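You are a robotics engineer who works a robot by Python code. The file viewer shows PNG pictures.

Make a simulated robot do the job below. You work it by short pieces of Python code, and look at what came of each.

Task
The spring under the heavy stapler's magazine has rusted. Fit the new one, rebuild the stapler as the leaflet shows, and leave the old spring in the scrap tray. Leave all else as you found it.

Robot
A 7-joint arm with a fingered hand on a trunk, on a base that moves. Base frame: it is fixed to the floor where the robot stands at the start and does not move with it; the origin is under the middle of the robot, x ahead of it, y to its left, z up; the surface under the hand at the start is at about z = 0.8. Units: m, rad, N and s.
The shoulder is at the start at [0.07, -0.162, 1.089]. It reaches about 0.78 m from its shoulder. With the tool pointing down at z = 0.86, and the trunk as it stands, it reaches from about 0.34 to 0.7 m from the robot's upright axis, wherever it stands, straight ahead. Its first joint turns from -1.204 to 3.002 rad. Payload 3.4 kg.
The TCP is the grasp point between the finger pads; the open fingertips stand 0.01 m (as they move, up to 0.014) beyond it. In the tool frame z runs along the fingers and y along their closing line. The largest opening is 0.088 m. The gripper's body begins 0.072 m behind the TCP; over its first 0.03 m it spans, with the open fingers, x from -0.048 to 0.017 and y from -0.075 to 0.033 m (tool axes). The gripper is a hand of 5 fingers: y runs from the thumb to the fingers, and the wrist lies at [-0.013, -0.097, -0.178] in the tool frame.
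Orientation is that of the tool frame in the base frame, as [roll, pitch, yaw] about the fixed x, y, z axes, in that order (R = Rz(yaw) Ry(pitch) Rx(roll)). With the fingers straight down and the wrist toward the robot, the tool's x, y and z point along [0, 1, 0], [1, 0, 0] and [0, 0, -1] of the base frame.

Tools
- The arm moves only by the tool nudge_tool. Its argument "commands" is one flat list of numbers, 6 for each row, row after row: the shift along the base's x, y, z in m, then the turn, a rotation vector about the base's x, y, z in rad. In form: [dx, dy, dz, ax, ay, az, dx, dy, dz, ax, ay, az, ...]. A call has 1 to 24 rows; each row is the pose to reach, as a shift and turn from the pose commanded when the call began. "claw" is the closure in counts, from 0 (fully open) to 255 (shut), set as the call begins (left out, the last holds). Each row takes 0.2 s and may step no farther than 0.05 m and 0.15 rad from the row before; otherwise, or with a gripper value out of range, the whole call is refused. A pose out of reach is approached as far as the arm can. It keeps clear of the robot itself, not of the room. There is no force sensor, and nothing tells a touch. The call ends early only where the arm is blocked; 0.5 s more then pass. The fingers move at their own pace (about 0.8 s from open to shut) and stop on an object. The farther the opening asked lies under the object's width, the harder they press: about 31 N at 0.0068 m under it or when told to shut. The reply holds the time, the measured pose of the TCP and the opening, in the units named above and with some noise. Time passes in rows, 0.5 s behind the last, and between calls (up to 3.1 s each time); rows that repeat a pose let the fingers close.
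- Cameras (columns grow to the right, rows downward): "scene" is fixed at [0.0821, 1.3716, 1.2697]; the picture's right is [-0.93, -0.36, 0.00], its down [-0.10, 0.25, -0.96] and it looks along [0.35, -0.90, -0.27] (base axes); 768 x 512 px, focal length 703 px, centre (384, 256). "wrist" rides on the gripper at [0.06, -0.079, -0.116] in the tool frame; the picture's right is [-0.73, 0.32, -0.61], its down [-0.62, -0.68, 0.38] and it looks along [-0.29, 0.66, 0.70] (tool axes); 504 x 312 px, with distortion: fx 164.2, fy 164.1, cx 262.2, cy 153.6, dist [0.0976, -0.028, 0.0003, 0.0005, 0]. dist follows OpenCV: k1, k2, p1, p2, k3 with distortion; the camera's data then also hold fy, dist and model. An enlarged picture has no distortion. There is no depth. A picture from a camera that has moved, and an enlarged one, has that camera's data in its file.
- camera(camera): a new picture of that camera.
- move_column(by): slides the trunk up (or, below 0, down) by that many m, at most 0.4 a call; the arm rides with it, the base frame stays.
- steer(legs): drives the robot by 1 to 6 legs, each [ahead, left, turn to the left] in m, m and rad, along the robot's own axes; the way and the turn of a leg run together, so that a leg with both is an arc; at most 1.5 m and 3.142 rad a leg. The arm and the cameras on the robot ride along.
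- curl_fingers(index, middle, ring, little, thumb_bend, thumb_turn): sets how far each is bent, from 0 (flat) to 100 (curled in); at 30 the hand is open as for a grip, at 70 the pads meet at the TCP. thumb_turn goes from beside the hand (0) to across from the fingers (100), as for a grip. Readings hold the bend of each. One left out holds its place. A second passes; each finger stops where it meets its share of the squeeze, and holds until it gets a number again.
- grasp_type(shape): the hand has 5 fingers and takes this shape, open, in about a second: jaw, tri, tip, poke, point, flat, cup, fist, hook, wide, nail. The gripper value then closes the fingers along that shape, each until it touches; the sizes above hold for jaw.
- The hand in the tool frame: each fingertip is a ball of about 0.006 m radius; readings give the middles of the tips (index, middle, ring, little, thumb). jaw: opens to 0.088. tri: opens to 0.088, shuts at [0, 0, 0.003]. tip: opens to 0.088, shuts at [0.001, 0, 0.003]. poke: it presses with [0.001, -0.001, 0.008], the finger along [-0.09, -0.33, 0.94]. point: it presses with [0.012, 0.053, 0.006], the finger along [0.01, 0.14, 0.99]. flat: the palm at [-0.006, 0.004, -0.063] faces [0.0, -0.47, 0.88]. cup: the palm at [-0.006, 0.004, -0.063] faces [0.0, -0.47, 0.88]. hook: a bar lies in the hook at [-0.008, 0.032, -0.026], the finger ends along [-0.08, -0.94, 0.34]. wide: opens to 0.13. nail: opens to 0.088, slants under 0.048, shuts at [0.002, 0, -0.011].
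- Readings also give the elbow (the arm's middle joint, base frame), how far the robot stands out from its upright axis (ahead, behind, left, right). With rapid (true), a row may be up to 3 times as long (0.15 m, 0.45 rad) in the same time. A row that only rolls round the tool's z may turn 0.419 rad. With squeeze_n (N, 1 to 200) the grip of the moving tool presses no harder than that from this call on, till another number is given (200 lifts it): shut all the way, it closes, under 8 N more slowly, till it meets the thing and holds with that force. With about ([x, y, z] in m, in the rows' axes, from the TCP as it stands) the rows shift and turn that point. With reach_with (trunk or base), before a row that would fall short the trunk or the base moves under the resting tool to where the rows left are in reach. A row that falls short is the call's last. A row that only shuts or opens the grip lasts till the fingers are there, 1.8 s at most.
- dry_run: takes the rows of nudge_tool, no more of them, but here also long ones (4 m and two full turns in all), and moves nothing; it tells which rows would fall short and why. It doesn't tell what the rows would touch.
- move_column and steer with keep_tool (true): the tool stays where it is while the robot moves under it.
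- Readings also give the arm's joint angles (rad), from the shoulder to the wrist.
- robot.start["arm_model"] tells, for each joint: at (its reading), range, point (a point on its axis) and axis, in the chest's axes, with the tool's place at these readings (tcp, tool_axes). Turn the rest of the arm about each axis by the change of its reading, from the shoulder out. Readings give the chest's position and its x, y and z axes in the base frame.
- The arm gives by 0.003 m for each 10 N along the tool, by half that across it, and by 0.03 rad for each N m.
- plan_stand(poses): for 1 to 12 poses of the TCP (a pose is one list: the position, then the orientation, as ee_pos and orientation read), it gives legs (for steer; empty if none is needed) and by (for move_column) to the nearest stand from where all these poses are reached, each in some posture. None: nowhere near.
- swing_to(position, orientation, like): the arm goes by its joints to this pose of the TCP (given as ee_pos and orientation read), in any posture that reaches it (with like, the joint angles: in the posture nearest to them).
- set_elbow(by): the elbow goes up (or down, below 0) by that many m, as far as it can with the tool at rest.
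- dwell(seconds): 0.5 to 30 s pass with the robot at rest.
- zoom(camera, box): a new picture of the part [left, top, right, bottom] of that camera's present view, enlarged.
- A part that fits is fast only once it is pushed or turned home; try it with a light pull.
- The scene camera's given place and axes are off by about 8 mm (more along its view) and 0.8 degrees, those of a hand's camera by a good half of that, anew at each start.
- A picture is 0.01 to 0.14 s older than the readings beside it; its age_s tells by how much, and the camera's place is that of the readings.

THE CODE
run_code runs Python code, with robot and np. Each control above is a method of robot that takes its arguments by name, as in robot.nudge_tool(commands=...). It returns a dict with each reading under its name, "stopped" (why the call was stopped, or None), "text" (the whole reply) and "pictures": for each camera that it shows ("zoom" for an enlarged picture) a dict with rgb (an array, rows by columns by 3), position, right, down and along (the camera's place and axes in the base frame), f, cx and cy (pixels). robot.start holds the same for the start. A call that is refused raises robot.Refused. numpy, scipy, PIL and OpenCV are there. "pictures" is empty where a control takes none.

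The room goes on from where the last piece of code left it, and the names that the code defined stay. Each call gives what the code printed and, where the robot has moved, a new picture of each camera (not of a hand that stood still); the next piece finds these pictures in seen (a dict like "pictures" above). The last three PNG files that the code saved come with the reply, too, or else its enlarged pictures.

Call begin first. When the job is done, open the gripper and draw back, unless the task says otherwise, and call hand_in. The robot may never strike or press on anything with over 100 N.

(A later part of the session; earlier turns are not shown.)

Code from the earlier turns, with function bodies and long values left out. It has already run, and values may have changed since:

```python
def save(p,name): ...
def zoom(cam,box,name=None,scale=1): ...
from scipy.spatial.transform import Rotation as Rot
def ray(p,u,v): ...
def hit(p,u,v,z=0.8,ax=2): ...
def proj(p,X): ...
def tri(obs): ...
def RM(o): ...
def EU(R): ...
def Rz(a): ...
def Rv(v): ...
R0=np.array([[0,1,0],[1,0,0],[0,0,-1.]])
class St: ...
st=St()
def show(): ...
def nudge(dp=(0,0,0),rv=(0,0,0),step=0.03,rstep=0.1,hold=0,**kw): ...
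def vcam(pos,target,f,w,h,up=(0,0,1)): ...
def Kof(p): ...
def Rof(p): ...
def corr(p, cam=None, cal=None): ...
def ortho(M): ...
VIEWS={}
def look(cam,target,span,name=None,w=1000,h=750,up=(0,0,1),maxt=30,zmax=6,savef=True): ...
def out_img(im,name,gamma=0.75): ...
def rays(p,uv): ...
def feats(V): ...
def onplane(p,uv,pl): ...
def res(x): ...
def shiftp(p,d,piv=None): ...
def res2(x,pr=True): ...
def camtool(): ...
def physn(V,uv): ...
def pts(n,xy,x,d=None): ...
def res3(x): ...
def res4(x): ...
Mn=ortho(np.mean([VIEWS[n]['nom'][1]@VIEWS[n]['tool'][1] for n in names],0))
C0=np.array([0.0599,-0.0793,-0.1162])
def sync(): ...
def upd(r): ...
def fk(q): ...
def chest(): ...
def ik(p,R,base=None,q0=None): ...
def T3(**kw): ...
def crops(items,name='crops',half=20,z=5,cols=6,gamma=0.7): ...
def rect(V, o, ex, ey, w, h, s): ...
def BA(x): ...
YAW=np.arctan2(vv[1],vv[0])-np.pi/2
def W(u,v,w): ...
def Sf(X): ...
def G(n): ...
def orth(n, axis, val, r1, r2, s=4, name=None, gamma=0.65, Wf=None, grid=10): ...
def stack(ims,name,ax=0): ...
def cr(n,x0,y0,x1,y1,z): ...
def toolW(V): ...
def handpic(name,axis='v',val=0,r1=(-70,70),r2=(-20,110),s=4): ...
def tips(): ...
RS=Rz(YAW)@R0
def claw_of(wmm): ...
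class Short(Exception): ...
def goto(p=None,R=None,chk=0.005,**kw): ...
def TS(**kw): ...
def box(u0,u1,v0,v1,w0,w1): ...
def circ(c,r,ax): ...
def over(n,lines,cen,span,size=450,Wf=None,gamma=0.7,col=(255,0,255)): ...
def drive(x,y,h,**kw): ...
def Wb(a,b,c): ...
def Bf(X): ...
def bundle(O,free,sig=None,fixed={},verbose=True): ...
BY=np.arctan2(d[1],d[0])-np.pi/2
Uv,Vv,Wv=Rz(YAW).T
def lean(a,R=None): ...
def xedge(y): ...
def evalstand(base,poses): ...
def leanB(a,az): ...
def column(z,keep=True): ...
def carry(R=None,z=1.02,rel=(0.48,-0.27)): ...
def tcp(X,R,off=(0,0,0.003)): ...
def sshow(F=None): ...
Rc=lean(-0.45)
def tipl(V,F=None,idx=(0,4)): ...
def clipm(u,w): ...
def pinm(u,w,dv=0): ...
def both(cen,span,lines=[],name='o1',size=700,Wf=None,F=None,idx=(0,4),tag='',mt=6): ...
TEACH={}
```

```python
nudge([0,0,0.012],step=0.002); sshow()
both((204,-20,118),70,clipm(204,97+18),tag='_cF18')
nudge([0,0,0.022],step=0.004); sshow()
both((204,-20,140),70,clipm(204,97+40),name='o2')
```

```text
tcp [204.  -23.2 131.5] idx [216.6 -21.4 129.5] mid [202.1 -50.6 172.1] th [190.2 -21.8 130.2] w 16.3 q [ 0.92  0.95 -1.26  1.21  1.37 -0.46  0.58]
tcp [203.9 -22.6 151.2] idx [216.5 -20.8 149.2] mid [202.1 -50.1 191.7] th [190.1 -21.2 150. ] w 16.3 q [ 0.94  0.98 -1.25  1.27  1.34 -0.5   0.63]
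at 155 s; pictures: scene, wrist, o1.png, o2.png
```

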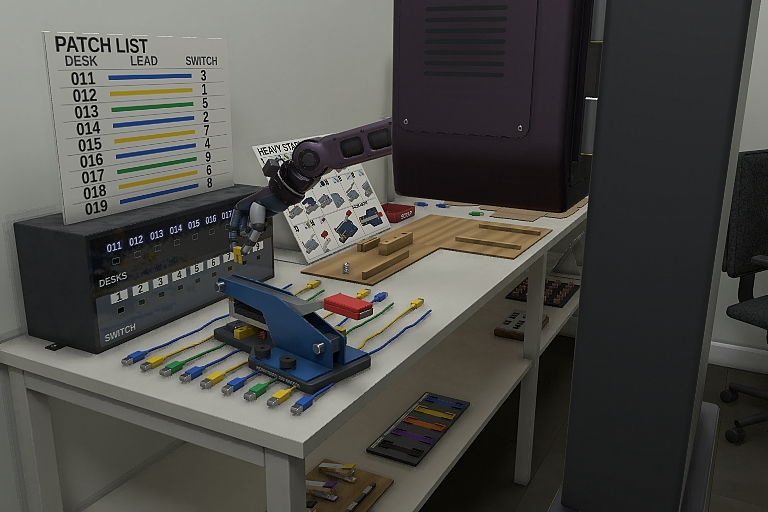

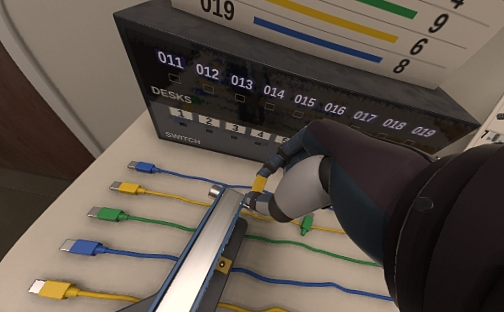

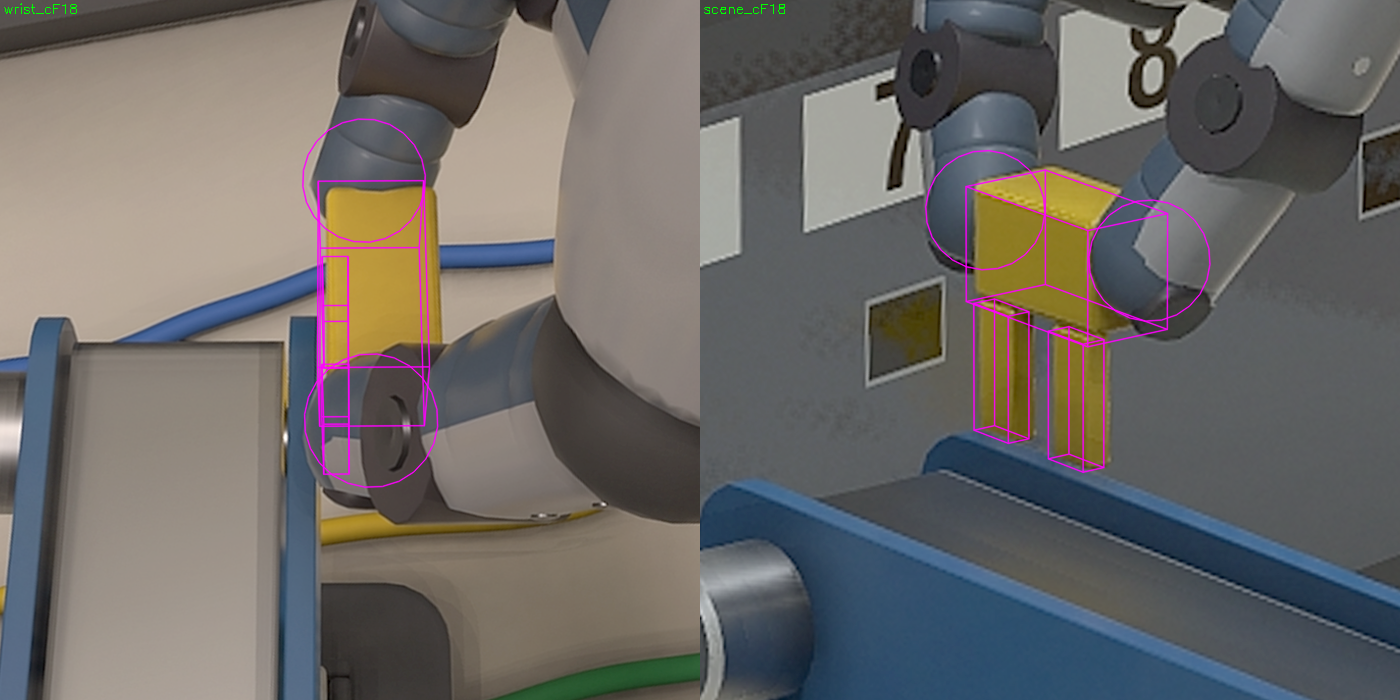

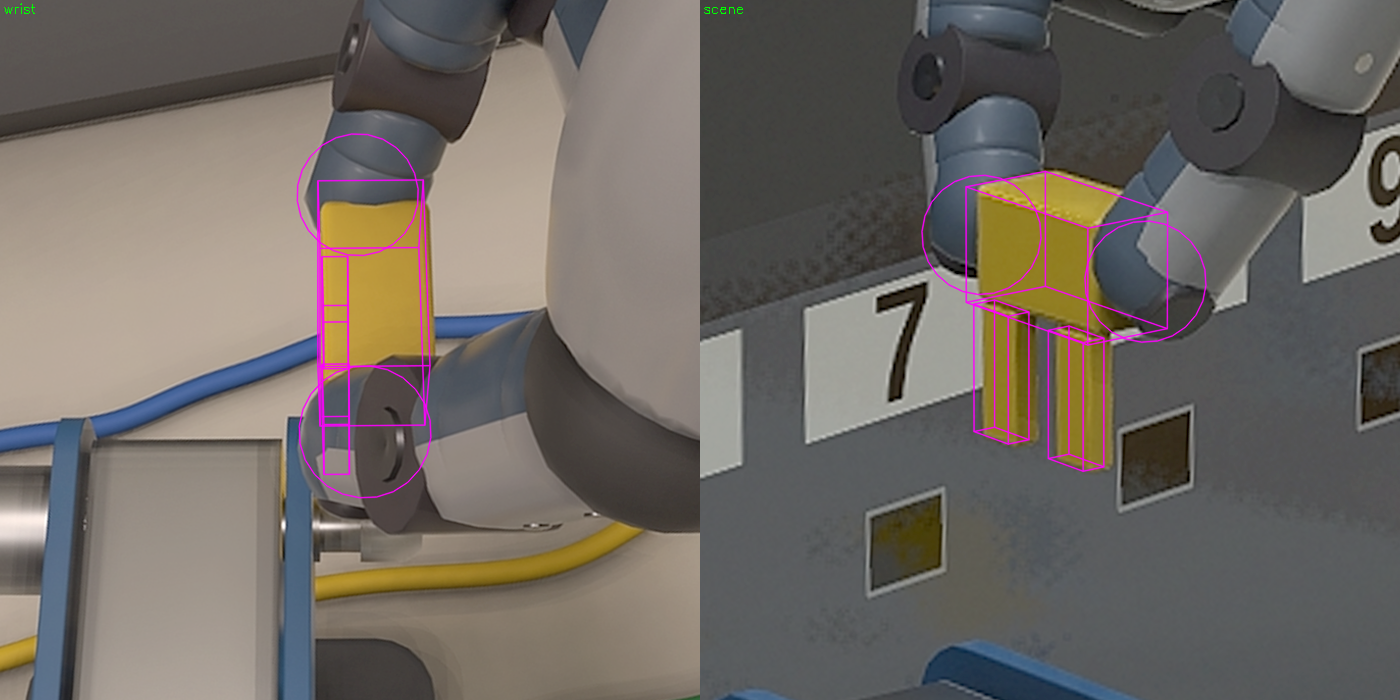

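```python
st.P=(0.0005)**2; st.PR=0.001**2
st.p=W(204.3,-23.2,152.6)
LOG=[]
def meas():
    c=robot.camera(camera='wrist')['pictures']['wrist']; R=ortho(Rof(c)).T@Mn
    pc=np.array(c['position'])-R@C0; pe=np.array(st.r['ee_pos'])
    LOG.append(np.r_[R.T@(pc-pe),Rot.from_matrix(R.T@RM(st.r['orientation'])).as_rotvec()])
    return pc,R,pe
def upd(r,dp=None,rv=None,keep=False,contact=False):
    p0,Rp=st.p.copy(),st.R.copy()
    st.r=r; st.q=np.array(r['joint angles']); st.w=r['grip_width']
    if r.get('stopped'): print('STOPPED:',r['stopped'])
    pc,R,pe=meas(); off=np.mean(LOG,0)[:3]*len(LOG)/(len(LOG)+10)
    pm=0.62*pc+0.38*(pe+R@off); st.pm=pm; st.Rm=R; sm=0.0005**2; sr=0.0012**2
    if dp is None and not keep:
        st.p,st.R,st.P,st.PR=pm,R,sm,sr; st.dev=np.zeros(3); return r
    dp=np.zeros(3) if dp is None else dp; rv=np.zeros(3) if rv is None else rv
    p=p0+dp; Rq=Rv(rv)@Rp; st.dev=pm-p; er=Rot.from_matrix(R@Rq.T).as_rotvec(); st.devr=er
    if contact and not r.get('stopped'): st.p,st.R=p,Rq; return r     # st.p stays the commanded pose
    if np.linalg.norm(st.dev)>0.003 or np.linalg.norm(er)>0.012 or r.get('stopped'):
        st.p,st.R,st.P,st.PR=pm,R,sm,sr; return r
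    m=np.linalg.norm(dp)+0.3*np.linalg.norm(rv)
    if m>0.0004:
        st.P+=(0.00008+0.004*m)**2; st.PR+=(0.0002+0.012*m)**2
        k=st.P/(st.P+sm); p=p+k*st.dev; st.P*=1-k
        k=st.PR/(st.PR+sr); Rq=Rv(k*er)@Rq; st.PR*=1-k
    st.p,st.R=p,Rq; return r
def nudge(dp=(0,0,0),rv=(0,0,0),step=0.03,rstep=0.1,hold=0,contact=False,**kw):
    dp=np.array(dp,float); rv=np.array(rv,float)
    n=max(1,int(np.ceil(max(np.linalg.norm(dp)/step,np.linalg.norm(rv)/rstep)-1e-9))); done=0
    while done<n:
        m=min(24-hold,n-done); rows=[]
        for i in range(1,m+1): rows+=list(dp*i/n)+list(rv*i/n)
        if done+m==n: rows+=rows[-6:]*hold
        r=upd(robot.nudge_tool(commands=[float(x) for x in rows],**kw),dp*m/n,rv*m/n,contact=contact); done+=m
        if r.get('stopped'): break
    return r
def ns(u=0,v=0,w=0,F=None,**kw):   # shift in mm along the stapler's axes
    kw.setdefault('step',0.002); return nudge(Rz(YAW if F is None else F)@np.array([u,v,w])/1000.,**kw)
def dwell(s=0.5): return upd(robot.dwell(seconds=s),keep=True)
_look=look
def look(cam,target,span,name=None,**kw):
    V=_look(cam,target,span,name,**kw)
    if cam=='wrist' and np.linalg.norm(st.dev)<0.0022: V['nom']=(st.p+st.R@C0,Mn@st.R.T)
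    return V
st.dev=np.zeros(3)
def hold_set(X,Ro): st.held=(st.R.T@(np.array(X)-st.p),st.R.T@Ro)
def obj(): return st.p+st.R@st.held[0], st.R@st.held[1]
def tool_for(X,Ro): R=Ro@st.held[1].T; return np.array(X)-R@st.held[0],R
def put(X,Ro,**kw): return goto(*tool_for(X,Ro),**kw)
def place(lines,X,Ro,F=None):
    F=F or Sf; return [[tuple(F(X+Ro@np.array(x)/1000.)) for x in l] for l in lines]
CLIP=box(-10,10,-8.5,1.5,6.5,18.5)+box(-9,-3.2,-1.5,1.5,-7,6.5)+box(3.2,9,-1.5,1.5,-7,6.5)
RSt=Rz(YAW); RBd=Rz(BY)
hold_set(W(203.6,-19.1,137.2),RSt); HELD={'clipF':st.held}
nudge([0,0,0.05]); carry(z=1.02,rel=(0.47,-0.25))
drive(0.08,0.12,0.05); show()
Rcb=RBd@Rz(-np.pi/2)
put(Wb(58,5,130),Rcb); show()
put(Wb(58,5,42),Rcb,it=2); show()
SLOT=box(50.2,56,-60,19.8,7,27.5)+box(60.2,71.6,-60,19.8,7,27.5)
both((58,5,35),80,SLOT+place(CLIP,*obj(),Bf),Wf=Wb,F=Bf,idx=None)
```

```text
t 161.7 p [ 0.5631 -0.1049  1.0207] rpy [-3.139, -0.448, 1.403] w 0.0165 q [ 0.859  1.358 -1.225  2.056  0.808 -0.658  1.353] base [0.0843, 0.1209, 0.051] chest z 1.2985
t 165.4 p [ 0.6992 -0.1937  0.9454] rpy [-3.139, -0.447, -0.141] w 0.0165 q [ 1.227  0.675 -1.696  1.176  0.689 -1.417  2.686] base [0.0842, 0.1209, 0.051] chest z 1.2996
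t 167.5 p [ 0.699  -0.1935  0.857 ] rpy [-3.141, -0.453, -0.134] w 0.0165 q [ 1.051  0.504 -1.679  0.817  0.614 -1.19   2.691] base [0.0842, 0.1209, 0.051] chest z 1.2996
at 168 s; pictures: scene, wrist, o1.png
```

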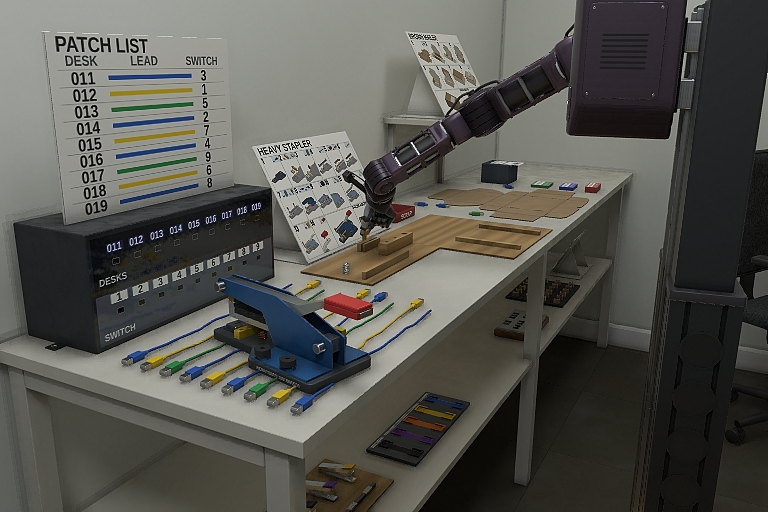

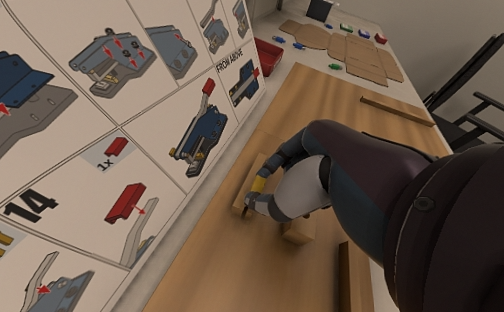

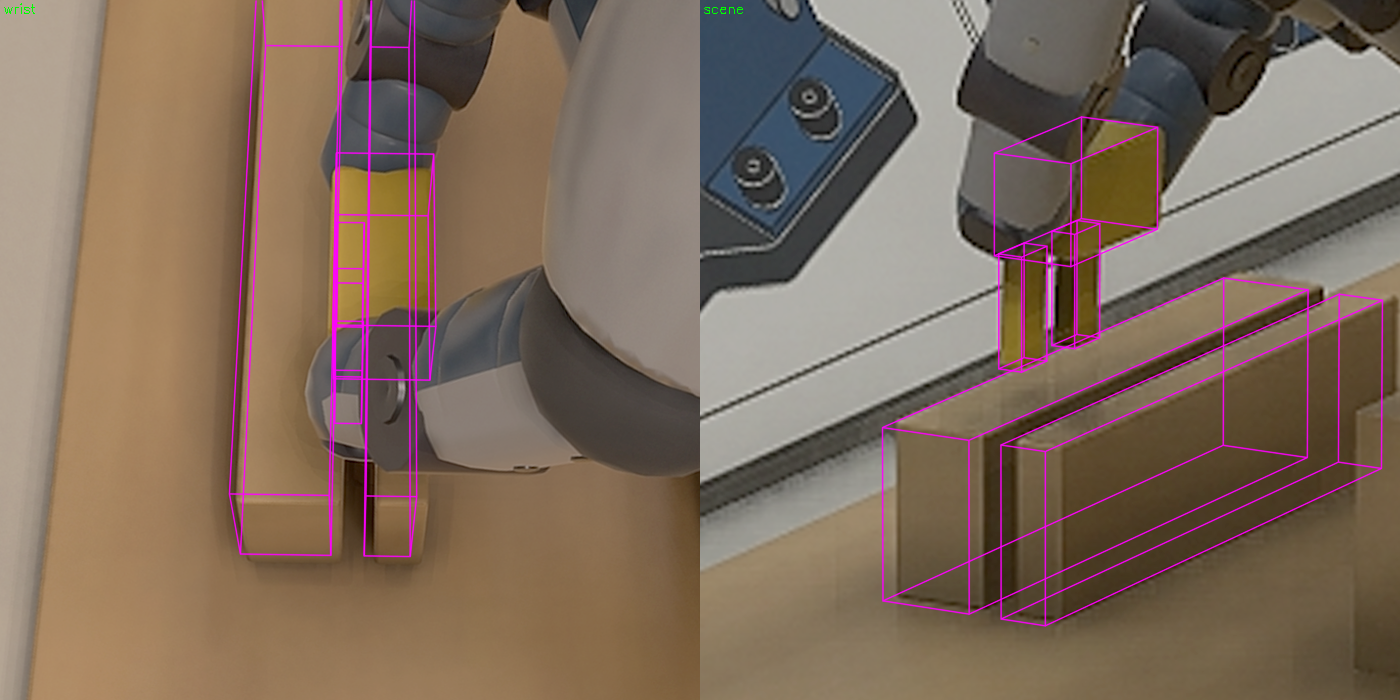

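```python
ns(-1.5,0,0,F=BY); ns(0,0,-9,F=BY); print(st.dev*1000)
ns(0,0,-5,F=BY,step=0.001,contact=True); print(st.dev*1000)
ns(0,0,-5.5,F=BY,step=0.001,contact=True); print(st.dev*1000, Bf(obj()[0]))
SLOT=box(48.7,54.5,-60,19.8,7,27.5)+box(58.7,70.1,-60,19.8,7,27.5)
both((57,5,30),70,SLOT+place(CLIP,*obj(),Bf),Wf=Wb,F=Bf,idx=None)
```

```text
[ 0.7907 -0.0016  2.7537]
[ 0.4831 -0.4623  0.0427]
[0.3645 0.4909 1.0226] [56.8126  4.7715 23.0147]
at 172 s; pictures: scene, wrist, o1.png
```

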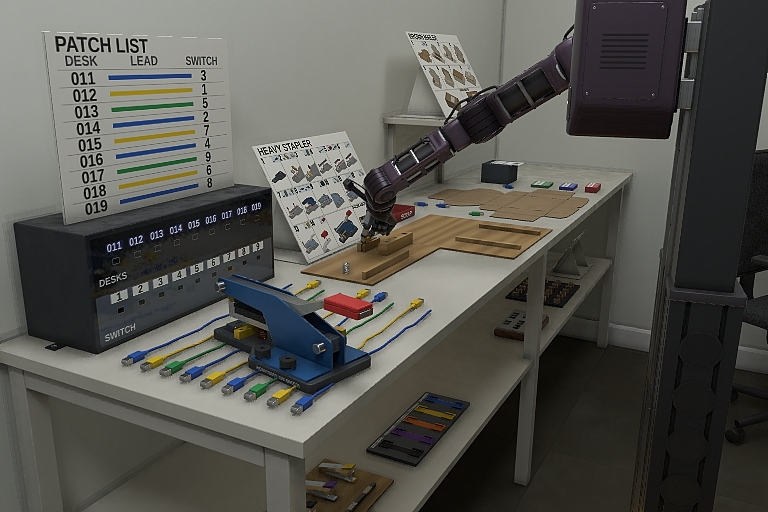

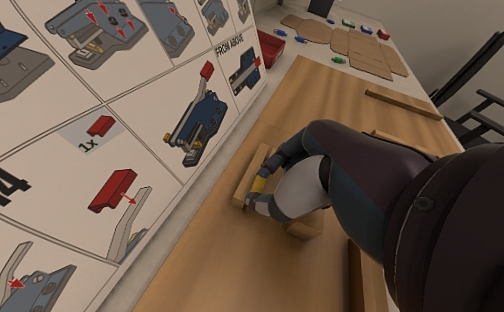

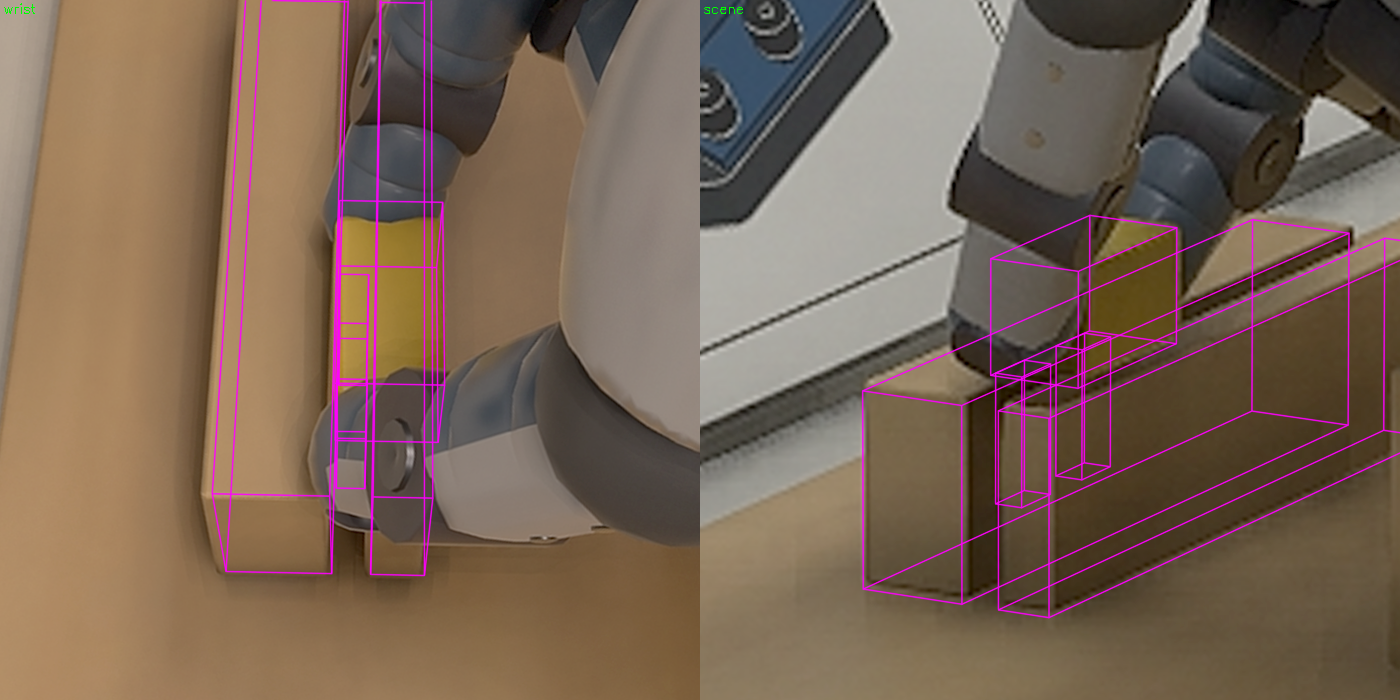

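```python
STORE={}
STORE['clipF']=dict(tool=(st.p.copy(),st.R.copy()),obj=obj(),base=list(st.r['robot x, y, heading'])+[st.r['chest position'][2]],q=st.q.copy())
nudge(claw=claw_of(30),hold=2); sshow(Bf)
ns(0,0,20,F=BY,step=0.004)
both((57,5,35),70,SLOT+place(CLIP,Wb(56.6,4.8,21.8),Rcb,Bf),Wf=Wb,F=Bf,idx=None)
```

```text
tcp [52.7  4.1 38.4] idx [ 53.9 -16.7  35.7] mid [30.   8.4 70.2] th [54.6 25.6 37.4] w 30.7 q [ 1.01  0.45 -1.67  0.71  0.6  -1.13  2.68]
at 175 s; pictures: scene, wrist, o1.png
```

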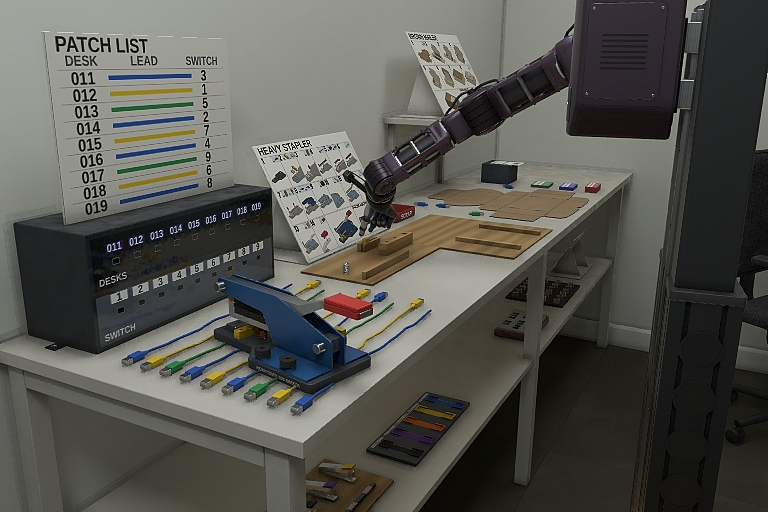

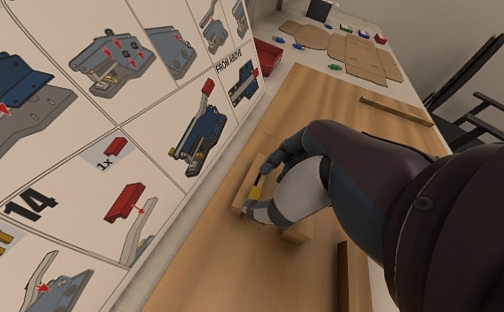

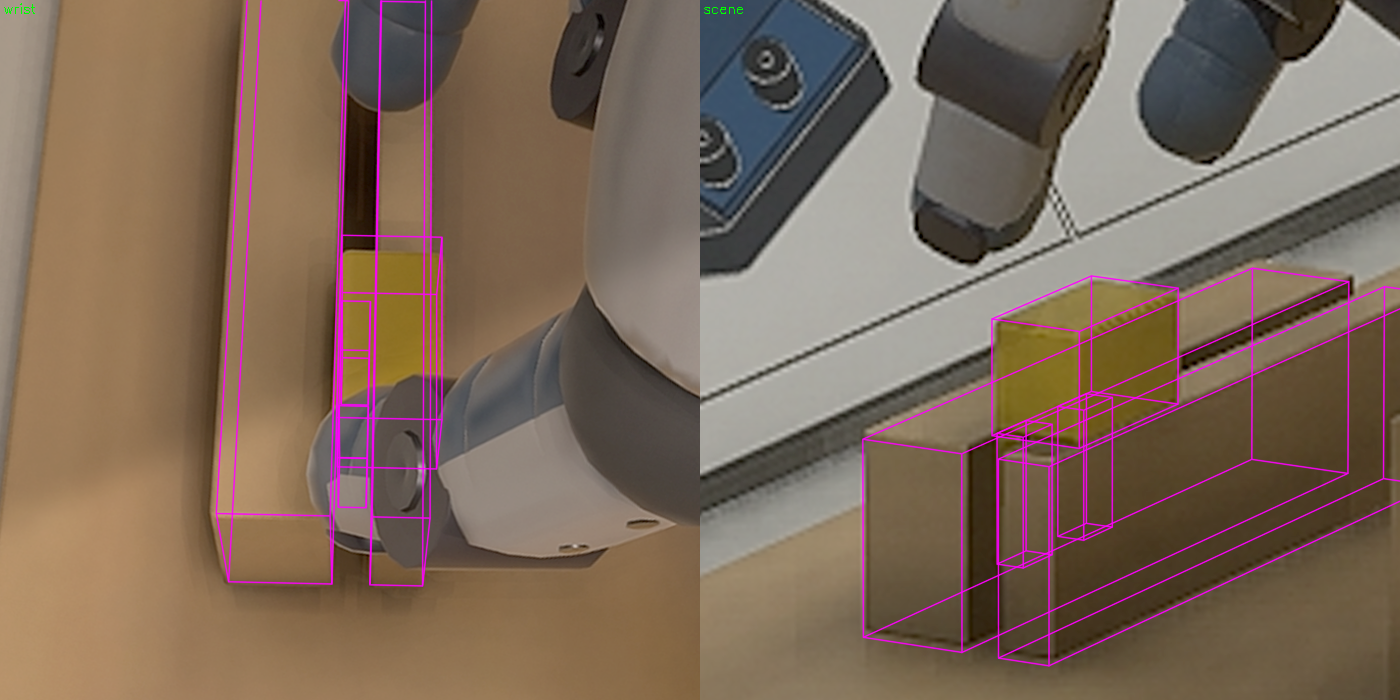

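```python
def leave_slot():
    ns(-20,0,70,F=BY,step=0.02); goto(Wb(-40,10,190),Rz(0.05)@Rv([-0.45,0,0])@R0)
leave_slot(); carry(z=1.02,rel=(0.47,-0.25))
drive(0.155,0.76,-0.13); show()
goto(tcp(W(-33,-70,190),Rc),Rc); goto(tcp(W(-33,-55,90),Rc),Rc); show()
goto(tcp(W(-33,-35,72),Rc),Rc,step=0.01); sshow()
both((-33,-22,66),90,place(CLIP,W(-33,-19.1,54),RSt))
```

```text
t 185.9 p [0.5847 0.4537 1.0194] rpy [3.138, 0.449, 1.443] w 0.0307 q [ 1.681  0.944 -2.136  2.164  0.583 -1.4    1.337] base [0.1511, 0.765, -0.121] chest z 1.2927
t 190.4 p [0.4723 0.4172 0.8916] rpy [-3.138, -0.447, 1.218] w 0.0307 q [ 1.356  1.443 -2.347  1.986 -0.508 -0.36   2.564] base [0.1511, 0.7649, -0.121] chest z 1.286
tcp [-32.5 -36.1  74.4] idx [-11.7 -34.9  71.8] mid [-37.  -58.8 106.2] th [-54.  -34.1  73.3] w 30.7 q [ 1.23  1.36 -2.27  1.97 -0.55 -0.44  2.63]
at 192 s; pictures: scene, wrist, o1.png
```

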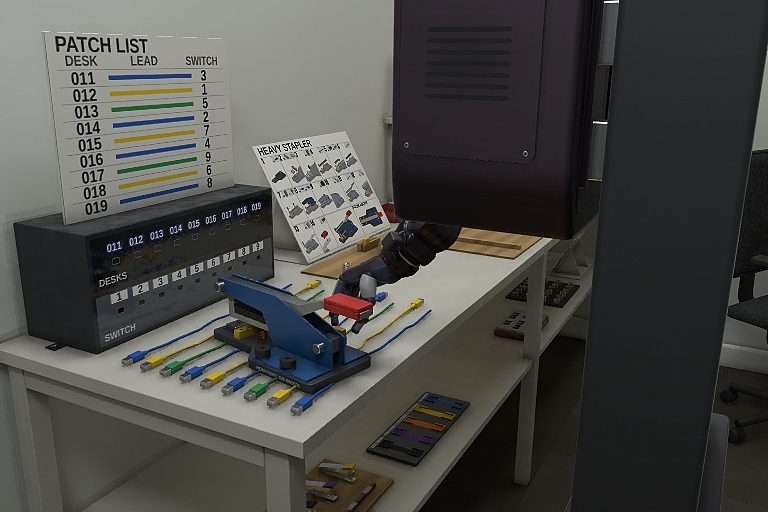

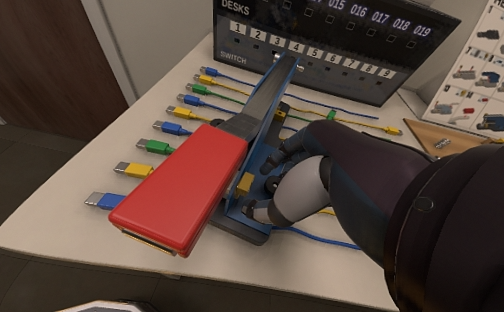

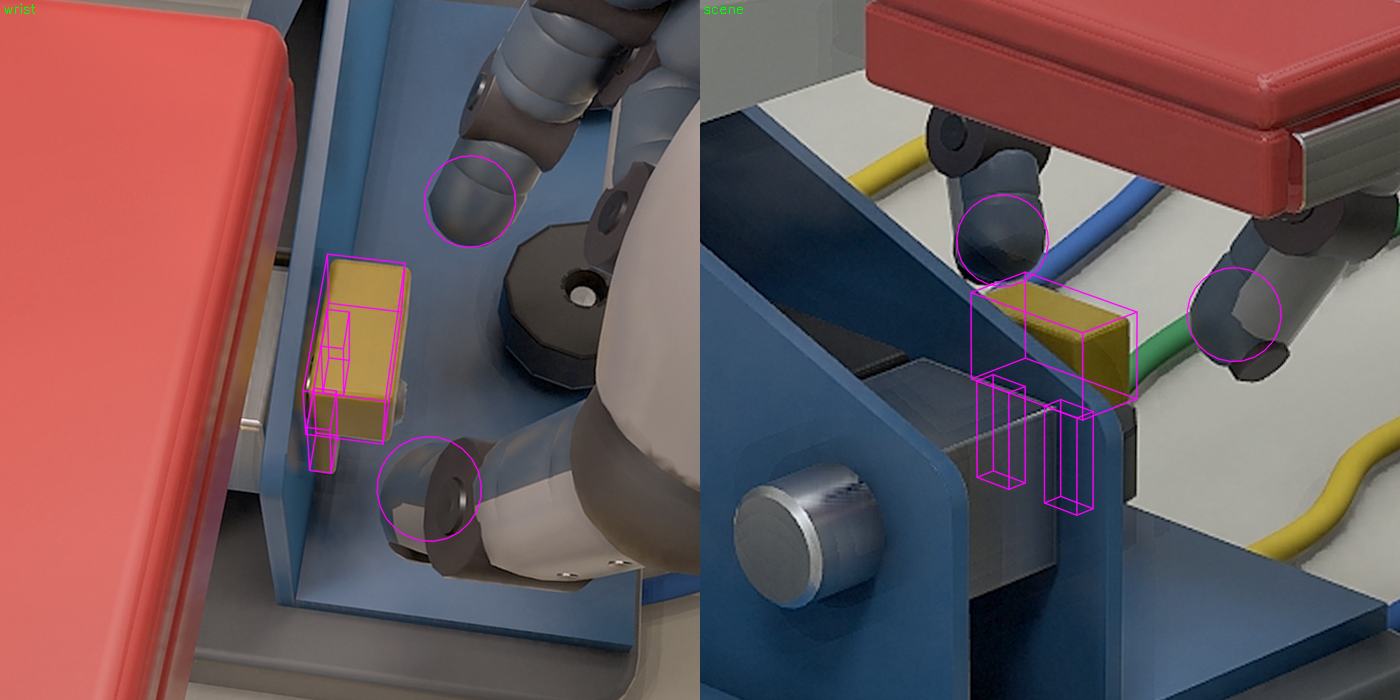

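```python
def leave_slot():
    ns(-20,0,70,F=BY,step=0.02); goto(Wb(-40,10,190),Rz(0.05)@Rv([0.45,0,0])@R0)
goto(tcp(W(-32.8,-23.0,66.0),Rc),Rc,step=0.004); sshow()
nudge(claw=255,squeeze_n=12,hold=3); sshow()
TEACH['clipR']=(st.p.copy(),st.R.copy()); hold_set(W(-32.8,-19.1,53.3),RSt)
both((-33,-22,66),70,place(CLIP,*obj()),tag='_cR0')
ns(0,0,4,step=0.001); print(st.dev*1000); ns(0,0,12); print(st.dev*1000); sshow()
both((-33,-22,76),70,place(CLIP,*obj()),name='o2',tag='_cR16')
```

```text
tcp [-32.9 -24.3  69.1] idx [-12.1 -23.1  66.5] mid [-37.4 -46.9 100.9] th [-54.4 -22.2  68.1] w 30.7 q [ 1.06  1.34 -2.1   1.97 -0.5  -0.47  2.56]
tcp [-32.9 -24.3  69.1] idx [-18.5 -23.1  66. ] mid [-35.8 -51.  107.9] th [-46.1 -22.9  67.6] w 16.2 q [ 1.06  1.34 -2.1   1.97 -0.5  -0.47  2.56]
[ 0.2347  0.7452 -0.6437]
[ 0.0322  0.6345 -0.1809]
tcp [-33.  -23.9  84.9] idx [-19.7 -22.9  81.7] mid [-34.7 -51.4 125.8] th [-46.8 -22.7  83. ] w 15.8 q [ 1.12  1.38 -2.11  2.02 -0.41 -0.46  2.47]
at 197 s; pictures: scene, wrist, o1.png, o2.png
```

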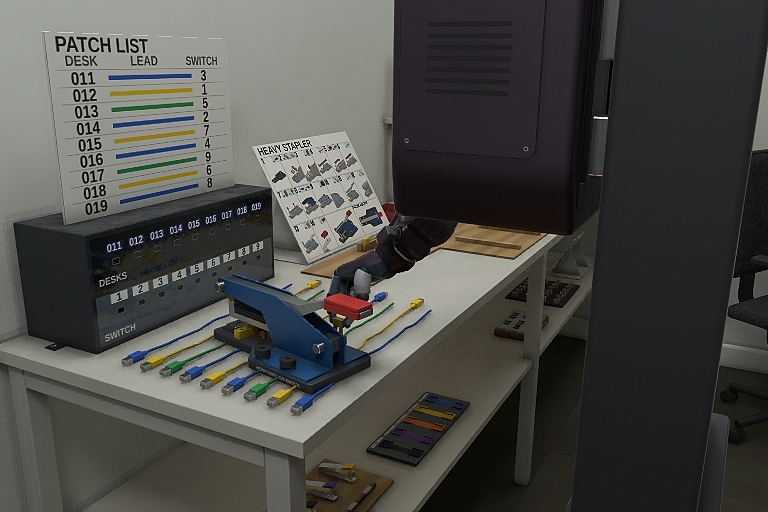

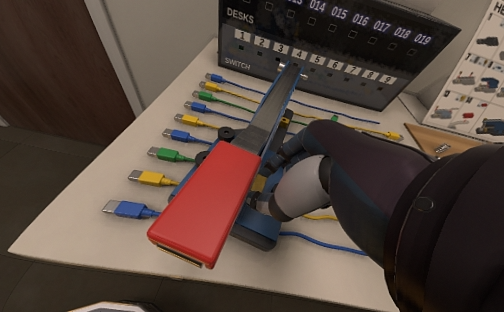

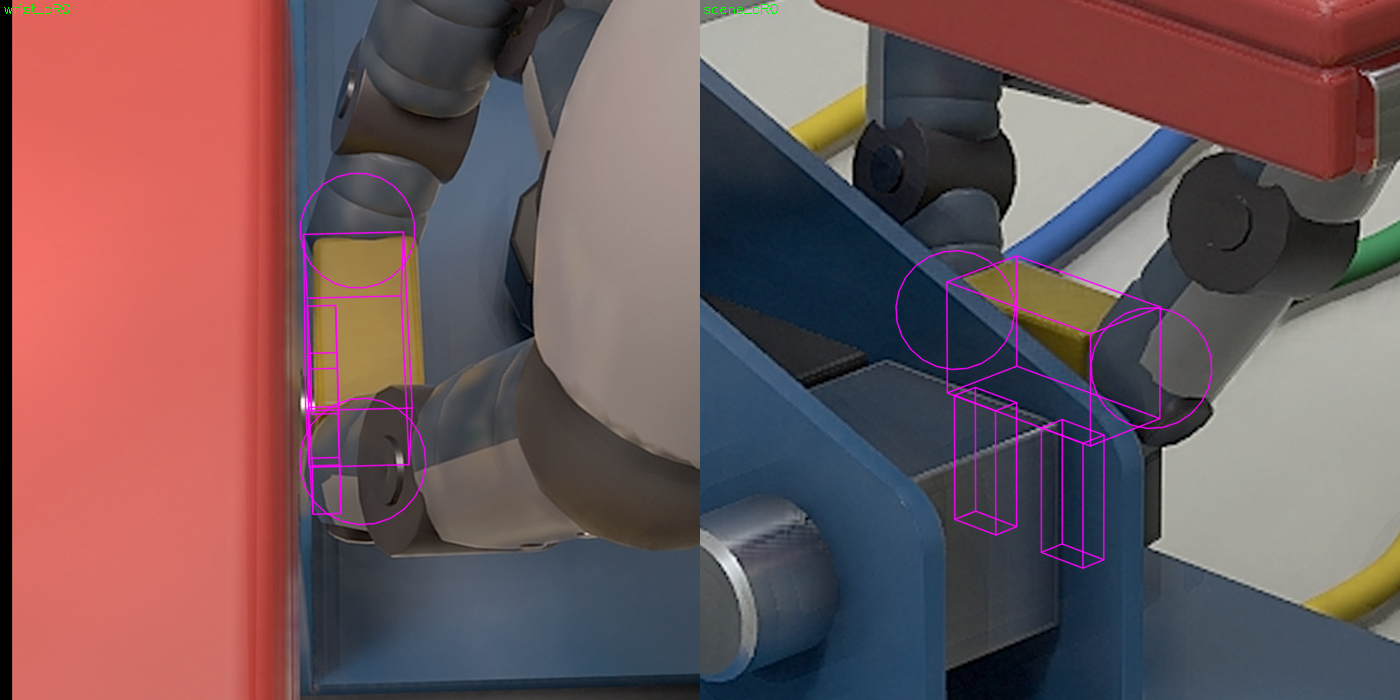

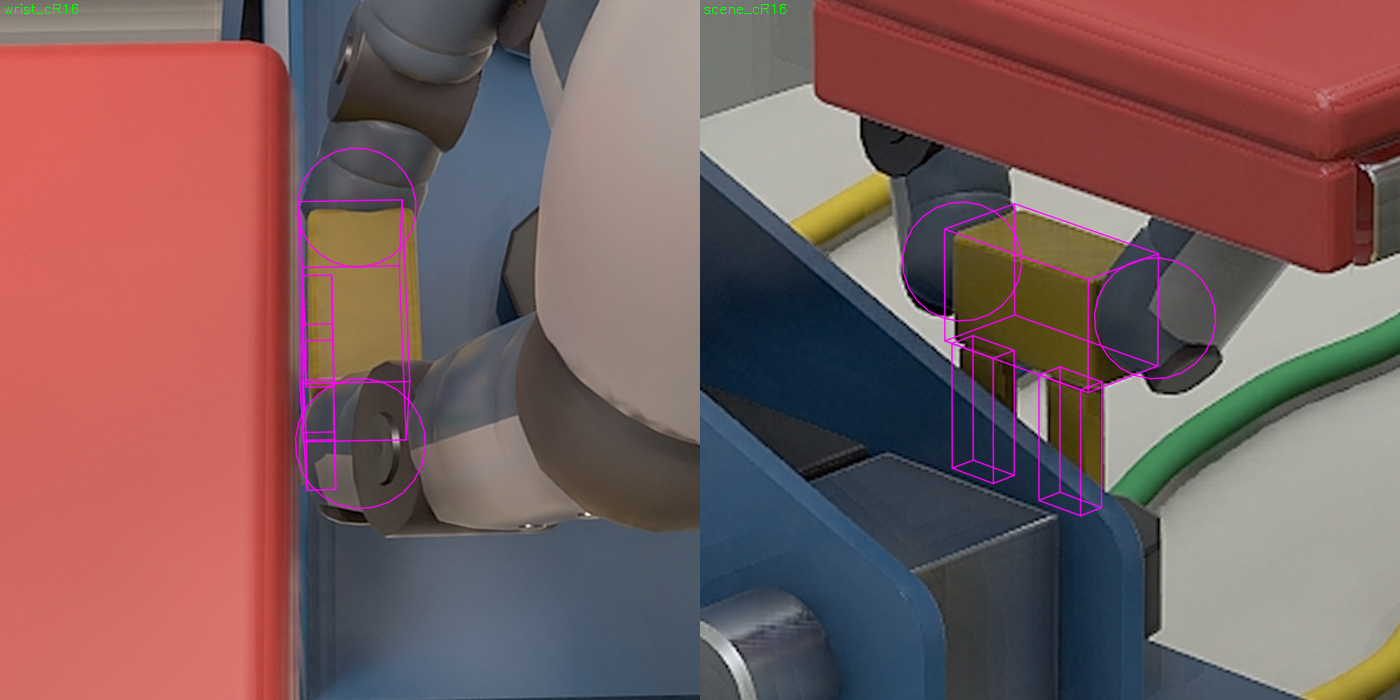

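```python
CLIP=box(-9.6,9.6,-8.5,1.5,6.5,18.5)+box(-9,-3.2,-1.5,1.5,-7,6.5)+box(3.2,9,-1.5,1.5,-7,6.5)
X,Ro=obj(); hold_set(X-0.0006*Vv-0.0002*Uv,Ro); HELD['clipR']=st.held
ns(0,-35,4,step=0.006); ns(0,-10,100,step=0.02)
carry(z=1.02,rel=(0.47,-0.25))
drive(0.08,0.10,0.05); column(1.29); show()
put(Wb(50,-40,130),Rcb); show()
put(Wb(56.6,-40,42),Rcb,step=0.015); show(); print(Bf(obj()[0]))
SLOT=box(48.7,54.5,-60,19.8,7,28.2)+box(58.7,70.1,-60,19.8,7,28.2)
both((57,-40,35),80,SLOT+place(CLIP,*obj(),Bf),Wf=Wb,F=Bf,idx=None)
```

```text
t 206.9 p [ 0.5584 -0.1314  1.0196] rpy [3.14, -0.451, 1.389] w 0.0158 q [ 1.25   1.358 -1.627  2.077  0.78  -0.639  1.468] base [0.0826, 0.0903, 0.042] chest z 1.2869
t 210.6 p [ 0.6835 -0.2372  0.9458] rpy [-3.138, -0.453, -0.139] w 0.0147 q [ 1.281  0.728 -1.754  1.255  0.714 -1.412  2.702] base [0.0826, 0.0904, 0.042] chest z 1.287
t 212.8 p [ 0.6913 -0.2368  0.8586] rpy [-3.139, -0.455, -0.135] w 0.0148 q [ 1.096  0.546 -1.728  0.873  0.654 -1.19   2.688] base [0.0826, 0.0904, 0.042] chest z 1.287
[ 57.0146 -39.5406  42.785 ]
at 213 s; pictures: scene, wrist, o1.png
```

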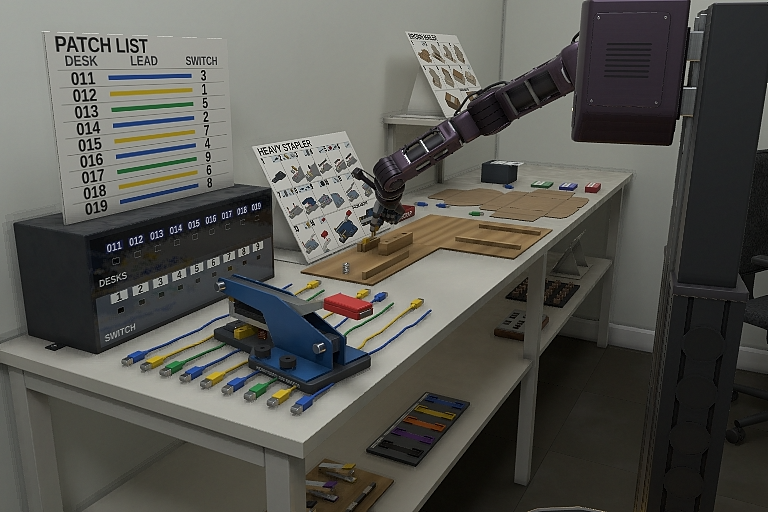

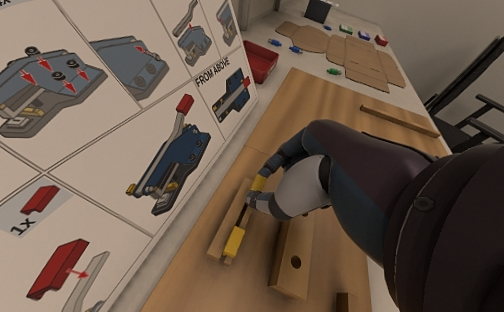

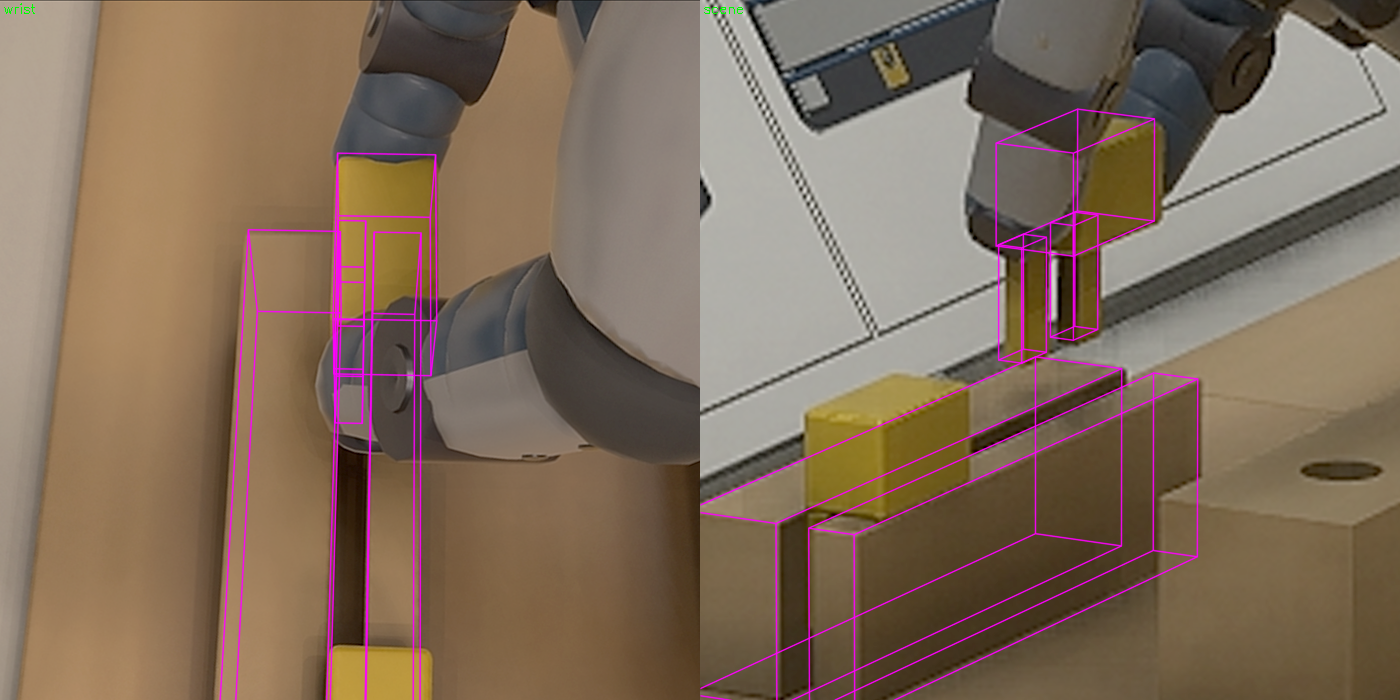

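```python
ns(0,0,-9,F=BY); print(st.dev*1000)
ns(0,0,-5,F=BY,step=0.001,contact=True); print(st.dev*1000)
ns(0,0,-5.3,F=BY,step=0.001,contact=True); print(st.dev*1000, Bf(obj()[0])); sshow(Bf)
STORE['clipR']=dict(tool=(st.p.copy(),st.R.copy()),obj=obj(),base=list(st.r['robot x, y, heading'])+[st.r['chest position'][2]],q=st.q.copy())
nudge(claw=claw_of(29),hold=2); sshow(Bf)
ns(0,0,22,F=BY,step=0.004)
both((57,-20,35),90,SLOT+place(CLIP,Wb(56.6,4.8,21.8),Rcb,Bf)+place(CLIP,Wb(56.6,-39.5,21.8),Rcb,Bf),Wf=Wb,F=Bf,idx=None)
```

```text
[-1.2665 -1.4275  1.2089]
[0.3061 0.1314 0.2918]
[ 0.7244  0.5503 -1.1122] [ 56.5288 -40.1873  23.962 ]
tcp [ 52.  -40.3  39.8] idx [ 53.  -53.6  36.6] mid [ 24.6 -38.8  80.8] th [ 53.3 -26.4  38. ] w 14.8 q [ 1.06  0.49 -1.72  0.75  0.66 -1.13  2.66]
tcp [ 52.  -40.3  39.8] idx [ 53.7 -61.   36.1] mid [ 27.6 -37.9  72.3] th [ 52.5 -19.5  36.8] w 28.4 q [ 1.06  0.49 -1.72  0.75  0.66 -1.13  2.66]
at 220 s; pictures: scene, wrist, o1.png
```

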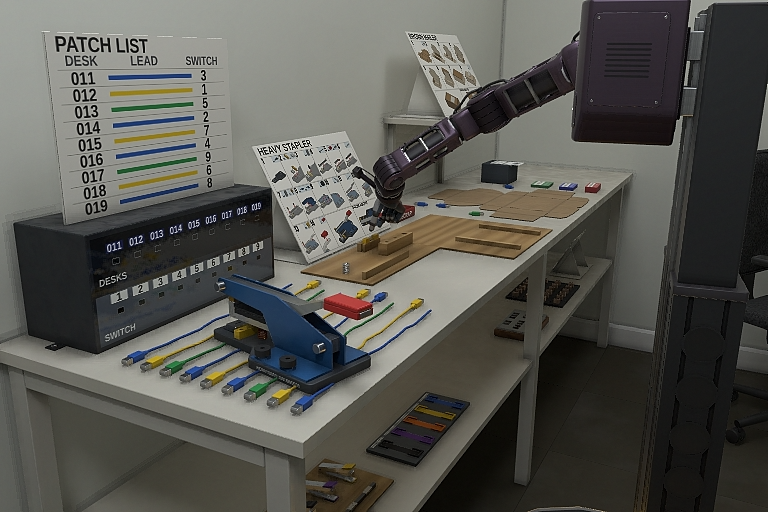

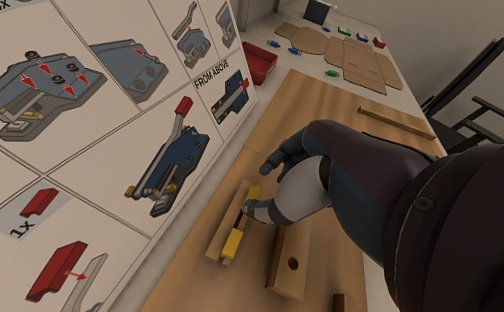

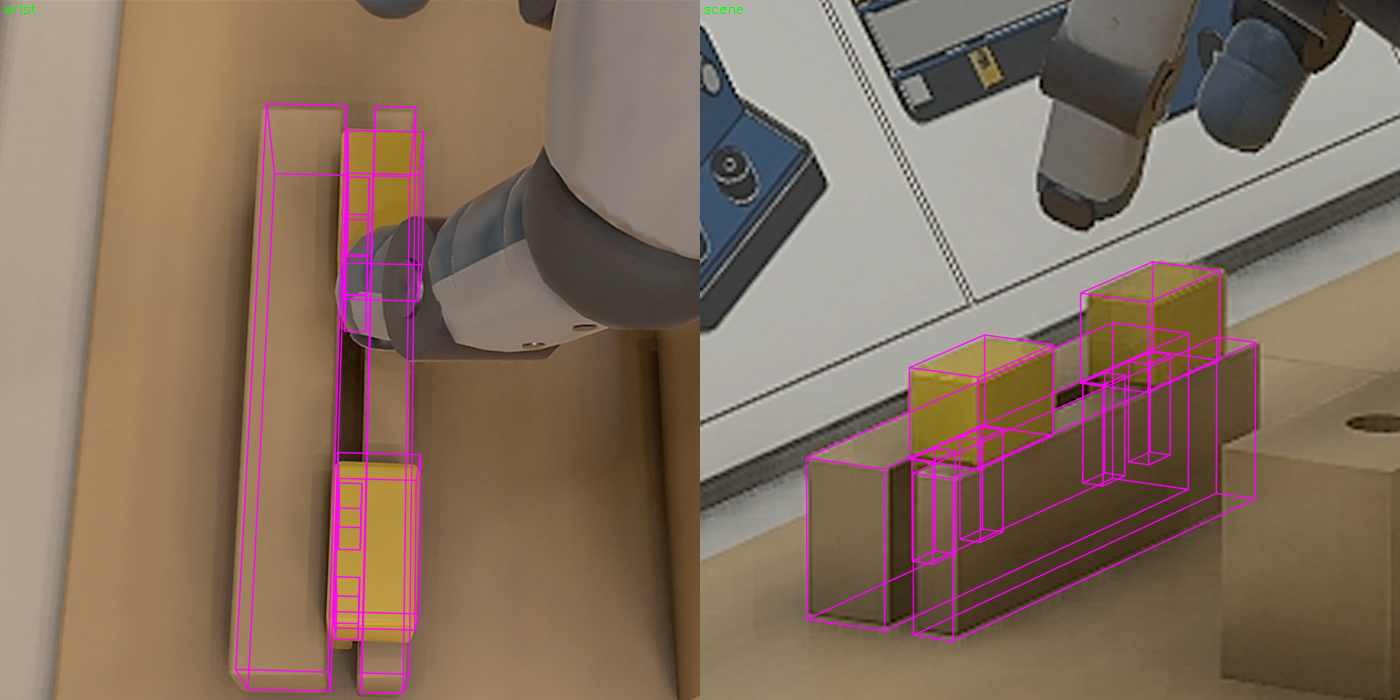

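```python
leave_slot(); carry(Rz(0.05)@R0,z=1.04,rel=(0.47,-0.25)); column(1.33)
drive(0.16,0.80,-0.30); show()
Rp=lean(0.5)
print(evalstand(None,[(W(204,22,97),Rp),(W(204,80,97),Rp)]))
goto(tcp(W(150,40,200),RS),RS); goto(tcp(W(204,40,150),Rp),Rp); nudge(claw=claw_of(27))
goto(tcp(W(204,26,116),Rp),Rp,step=0.01); sshow()
PIN=circ((0,-28,0),2.6,'v')+circ((0,-26,0),4,'v')+circ((0,28,0),7.5,'v')+circ((0,16,0),7.5,'v')+[[(a,-26,b_),(a,16,b_)] for a,b_ in ((4,0),(-4,0),(0,4),(0,-4))]
both((204,22,104),70,place(PIN,W(204,0,97),RSt))
```

```text
t 232.6 p [0.5343 0.4185 1.0388] rpy [-3.14, -0.006, 1.276] w 0.0283 q [ 1.681  1.168 -2.128  2.066  0.693 -0.852  1.309] base [0.1549, 0.8017, -0.299] chest z 1.3287
[0.17, -0.13]
tcp [204.2  28.1 118.5] idx [224.3  26.5 115.2] mid [201.4  40.8 156.6] th [184.2  26.7 116.3] w 26.7 q [ 1.23  0.19 -2.05  0.65  0.8  -0.84  1.  ]
at 238 s; pictures: scene, wrist, o1.png
```

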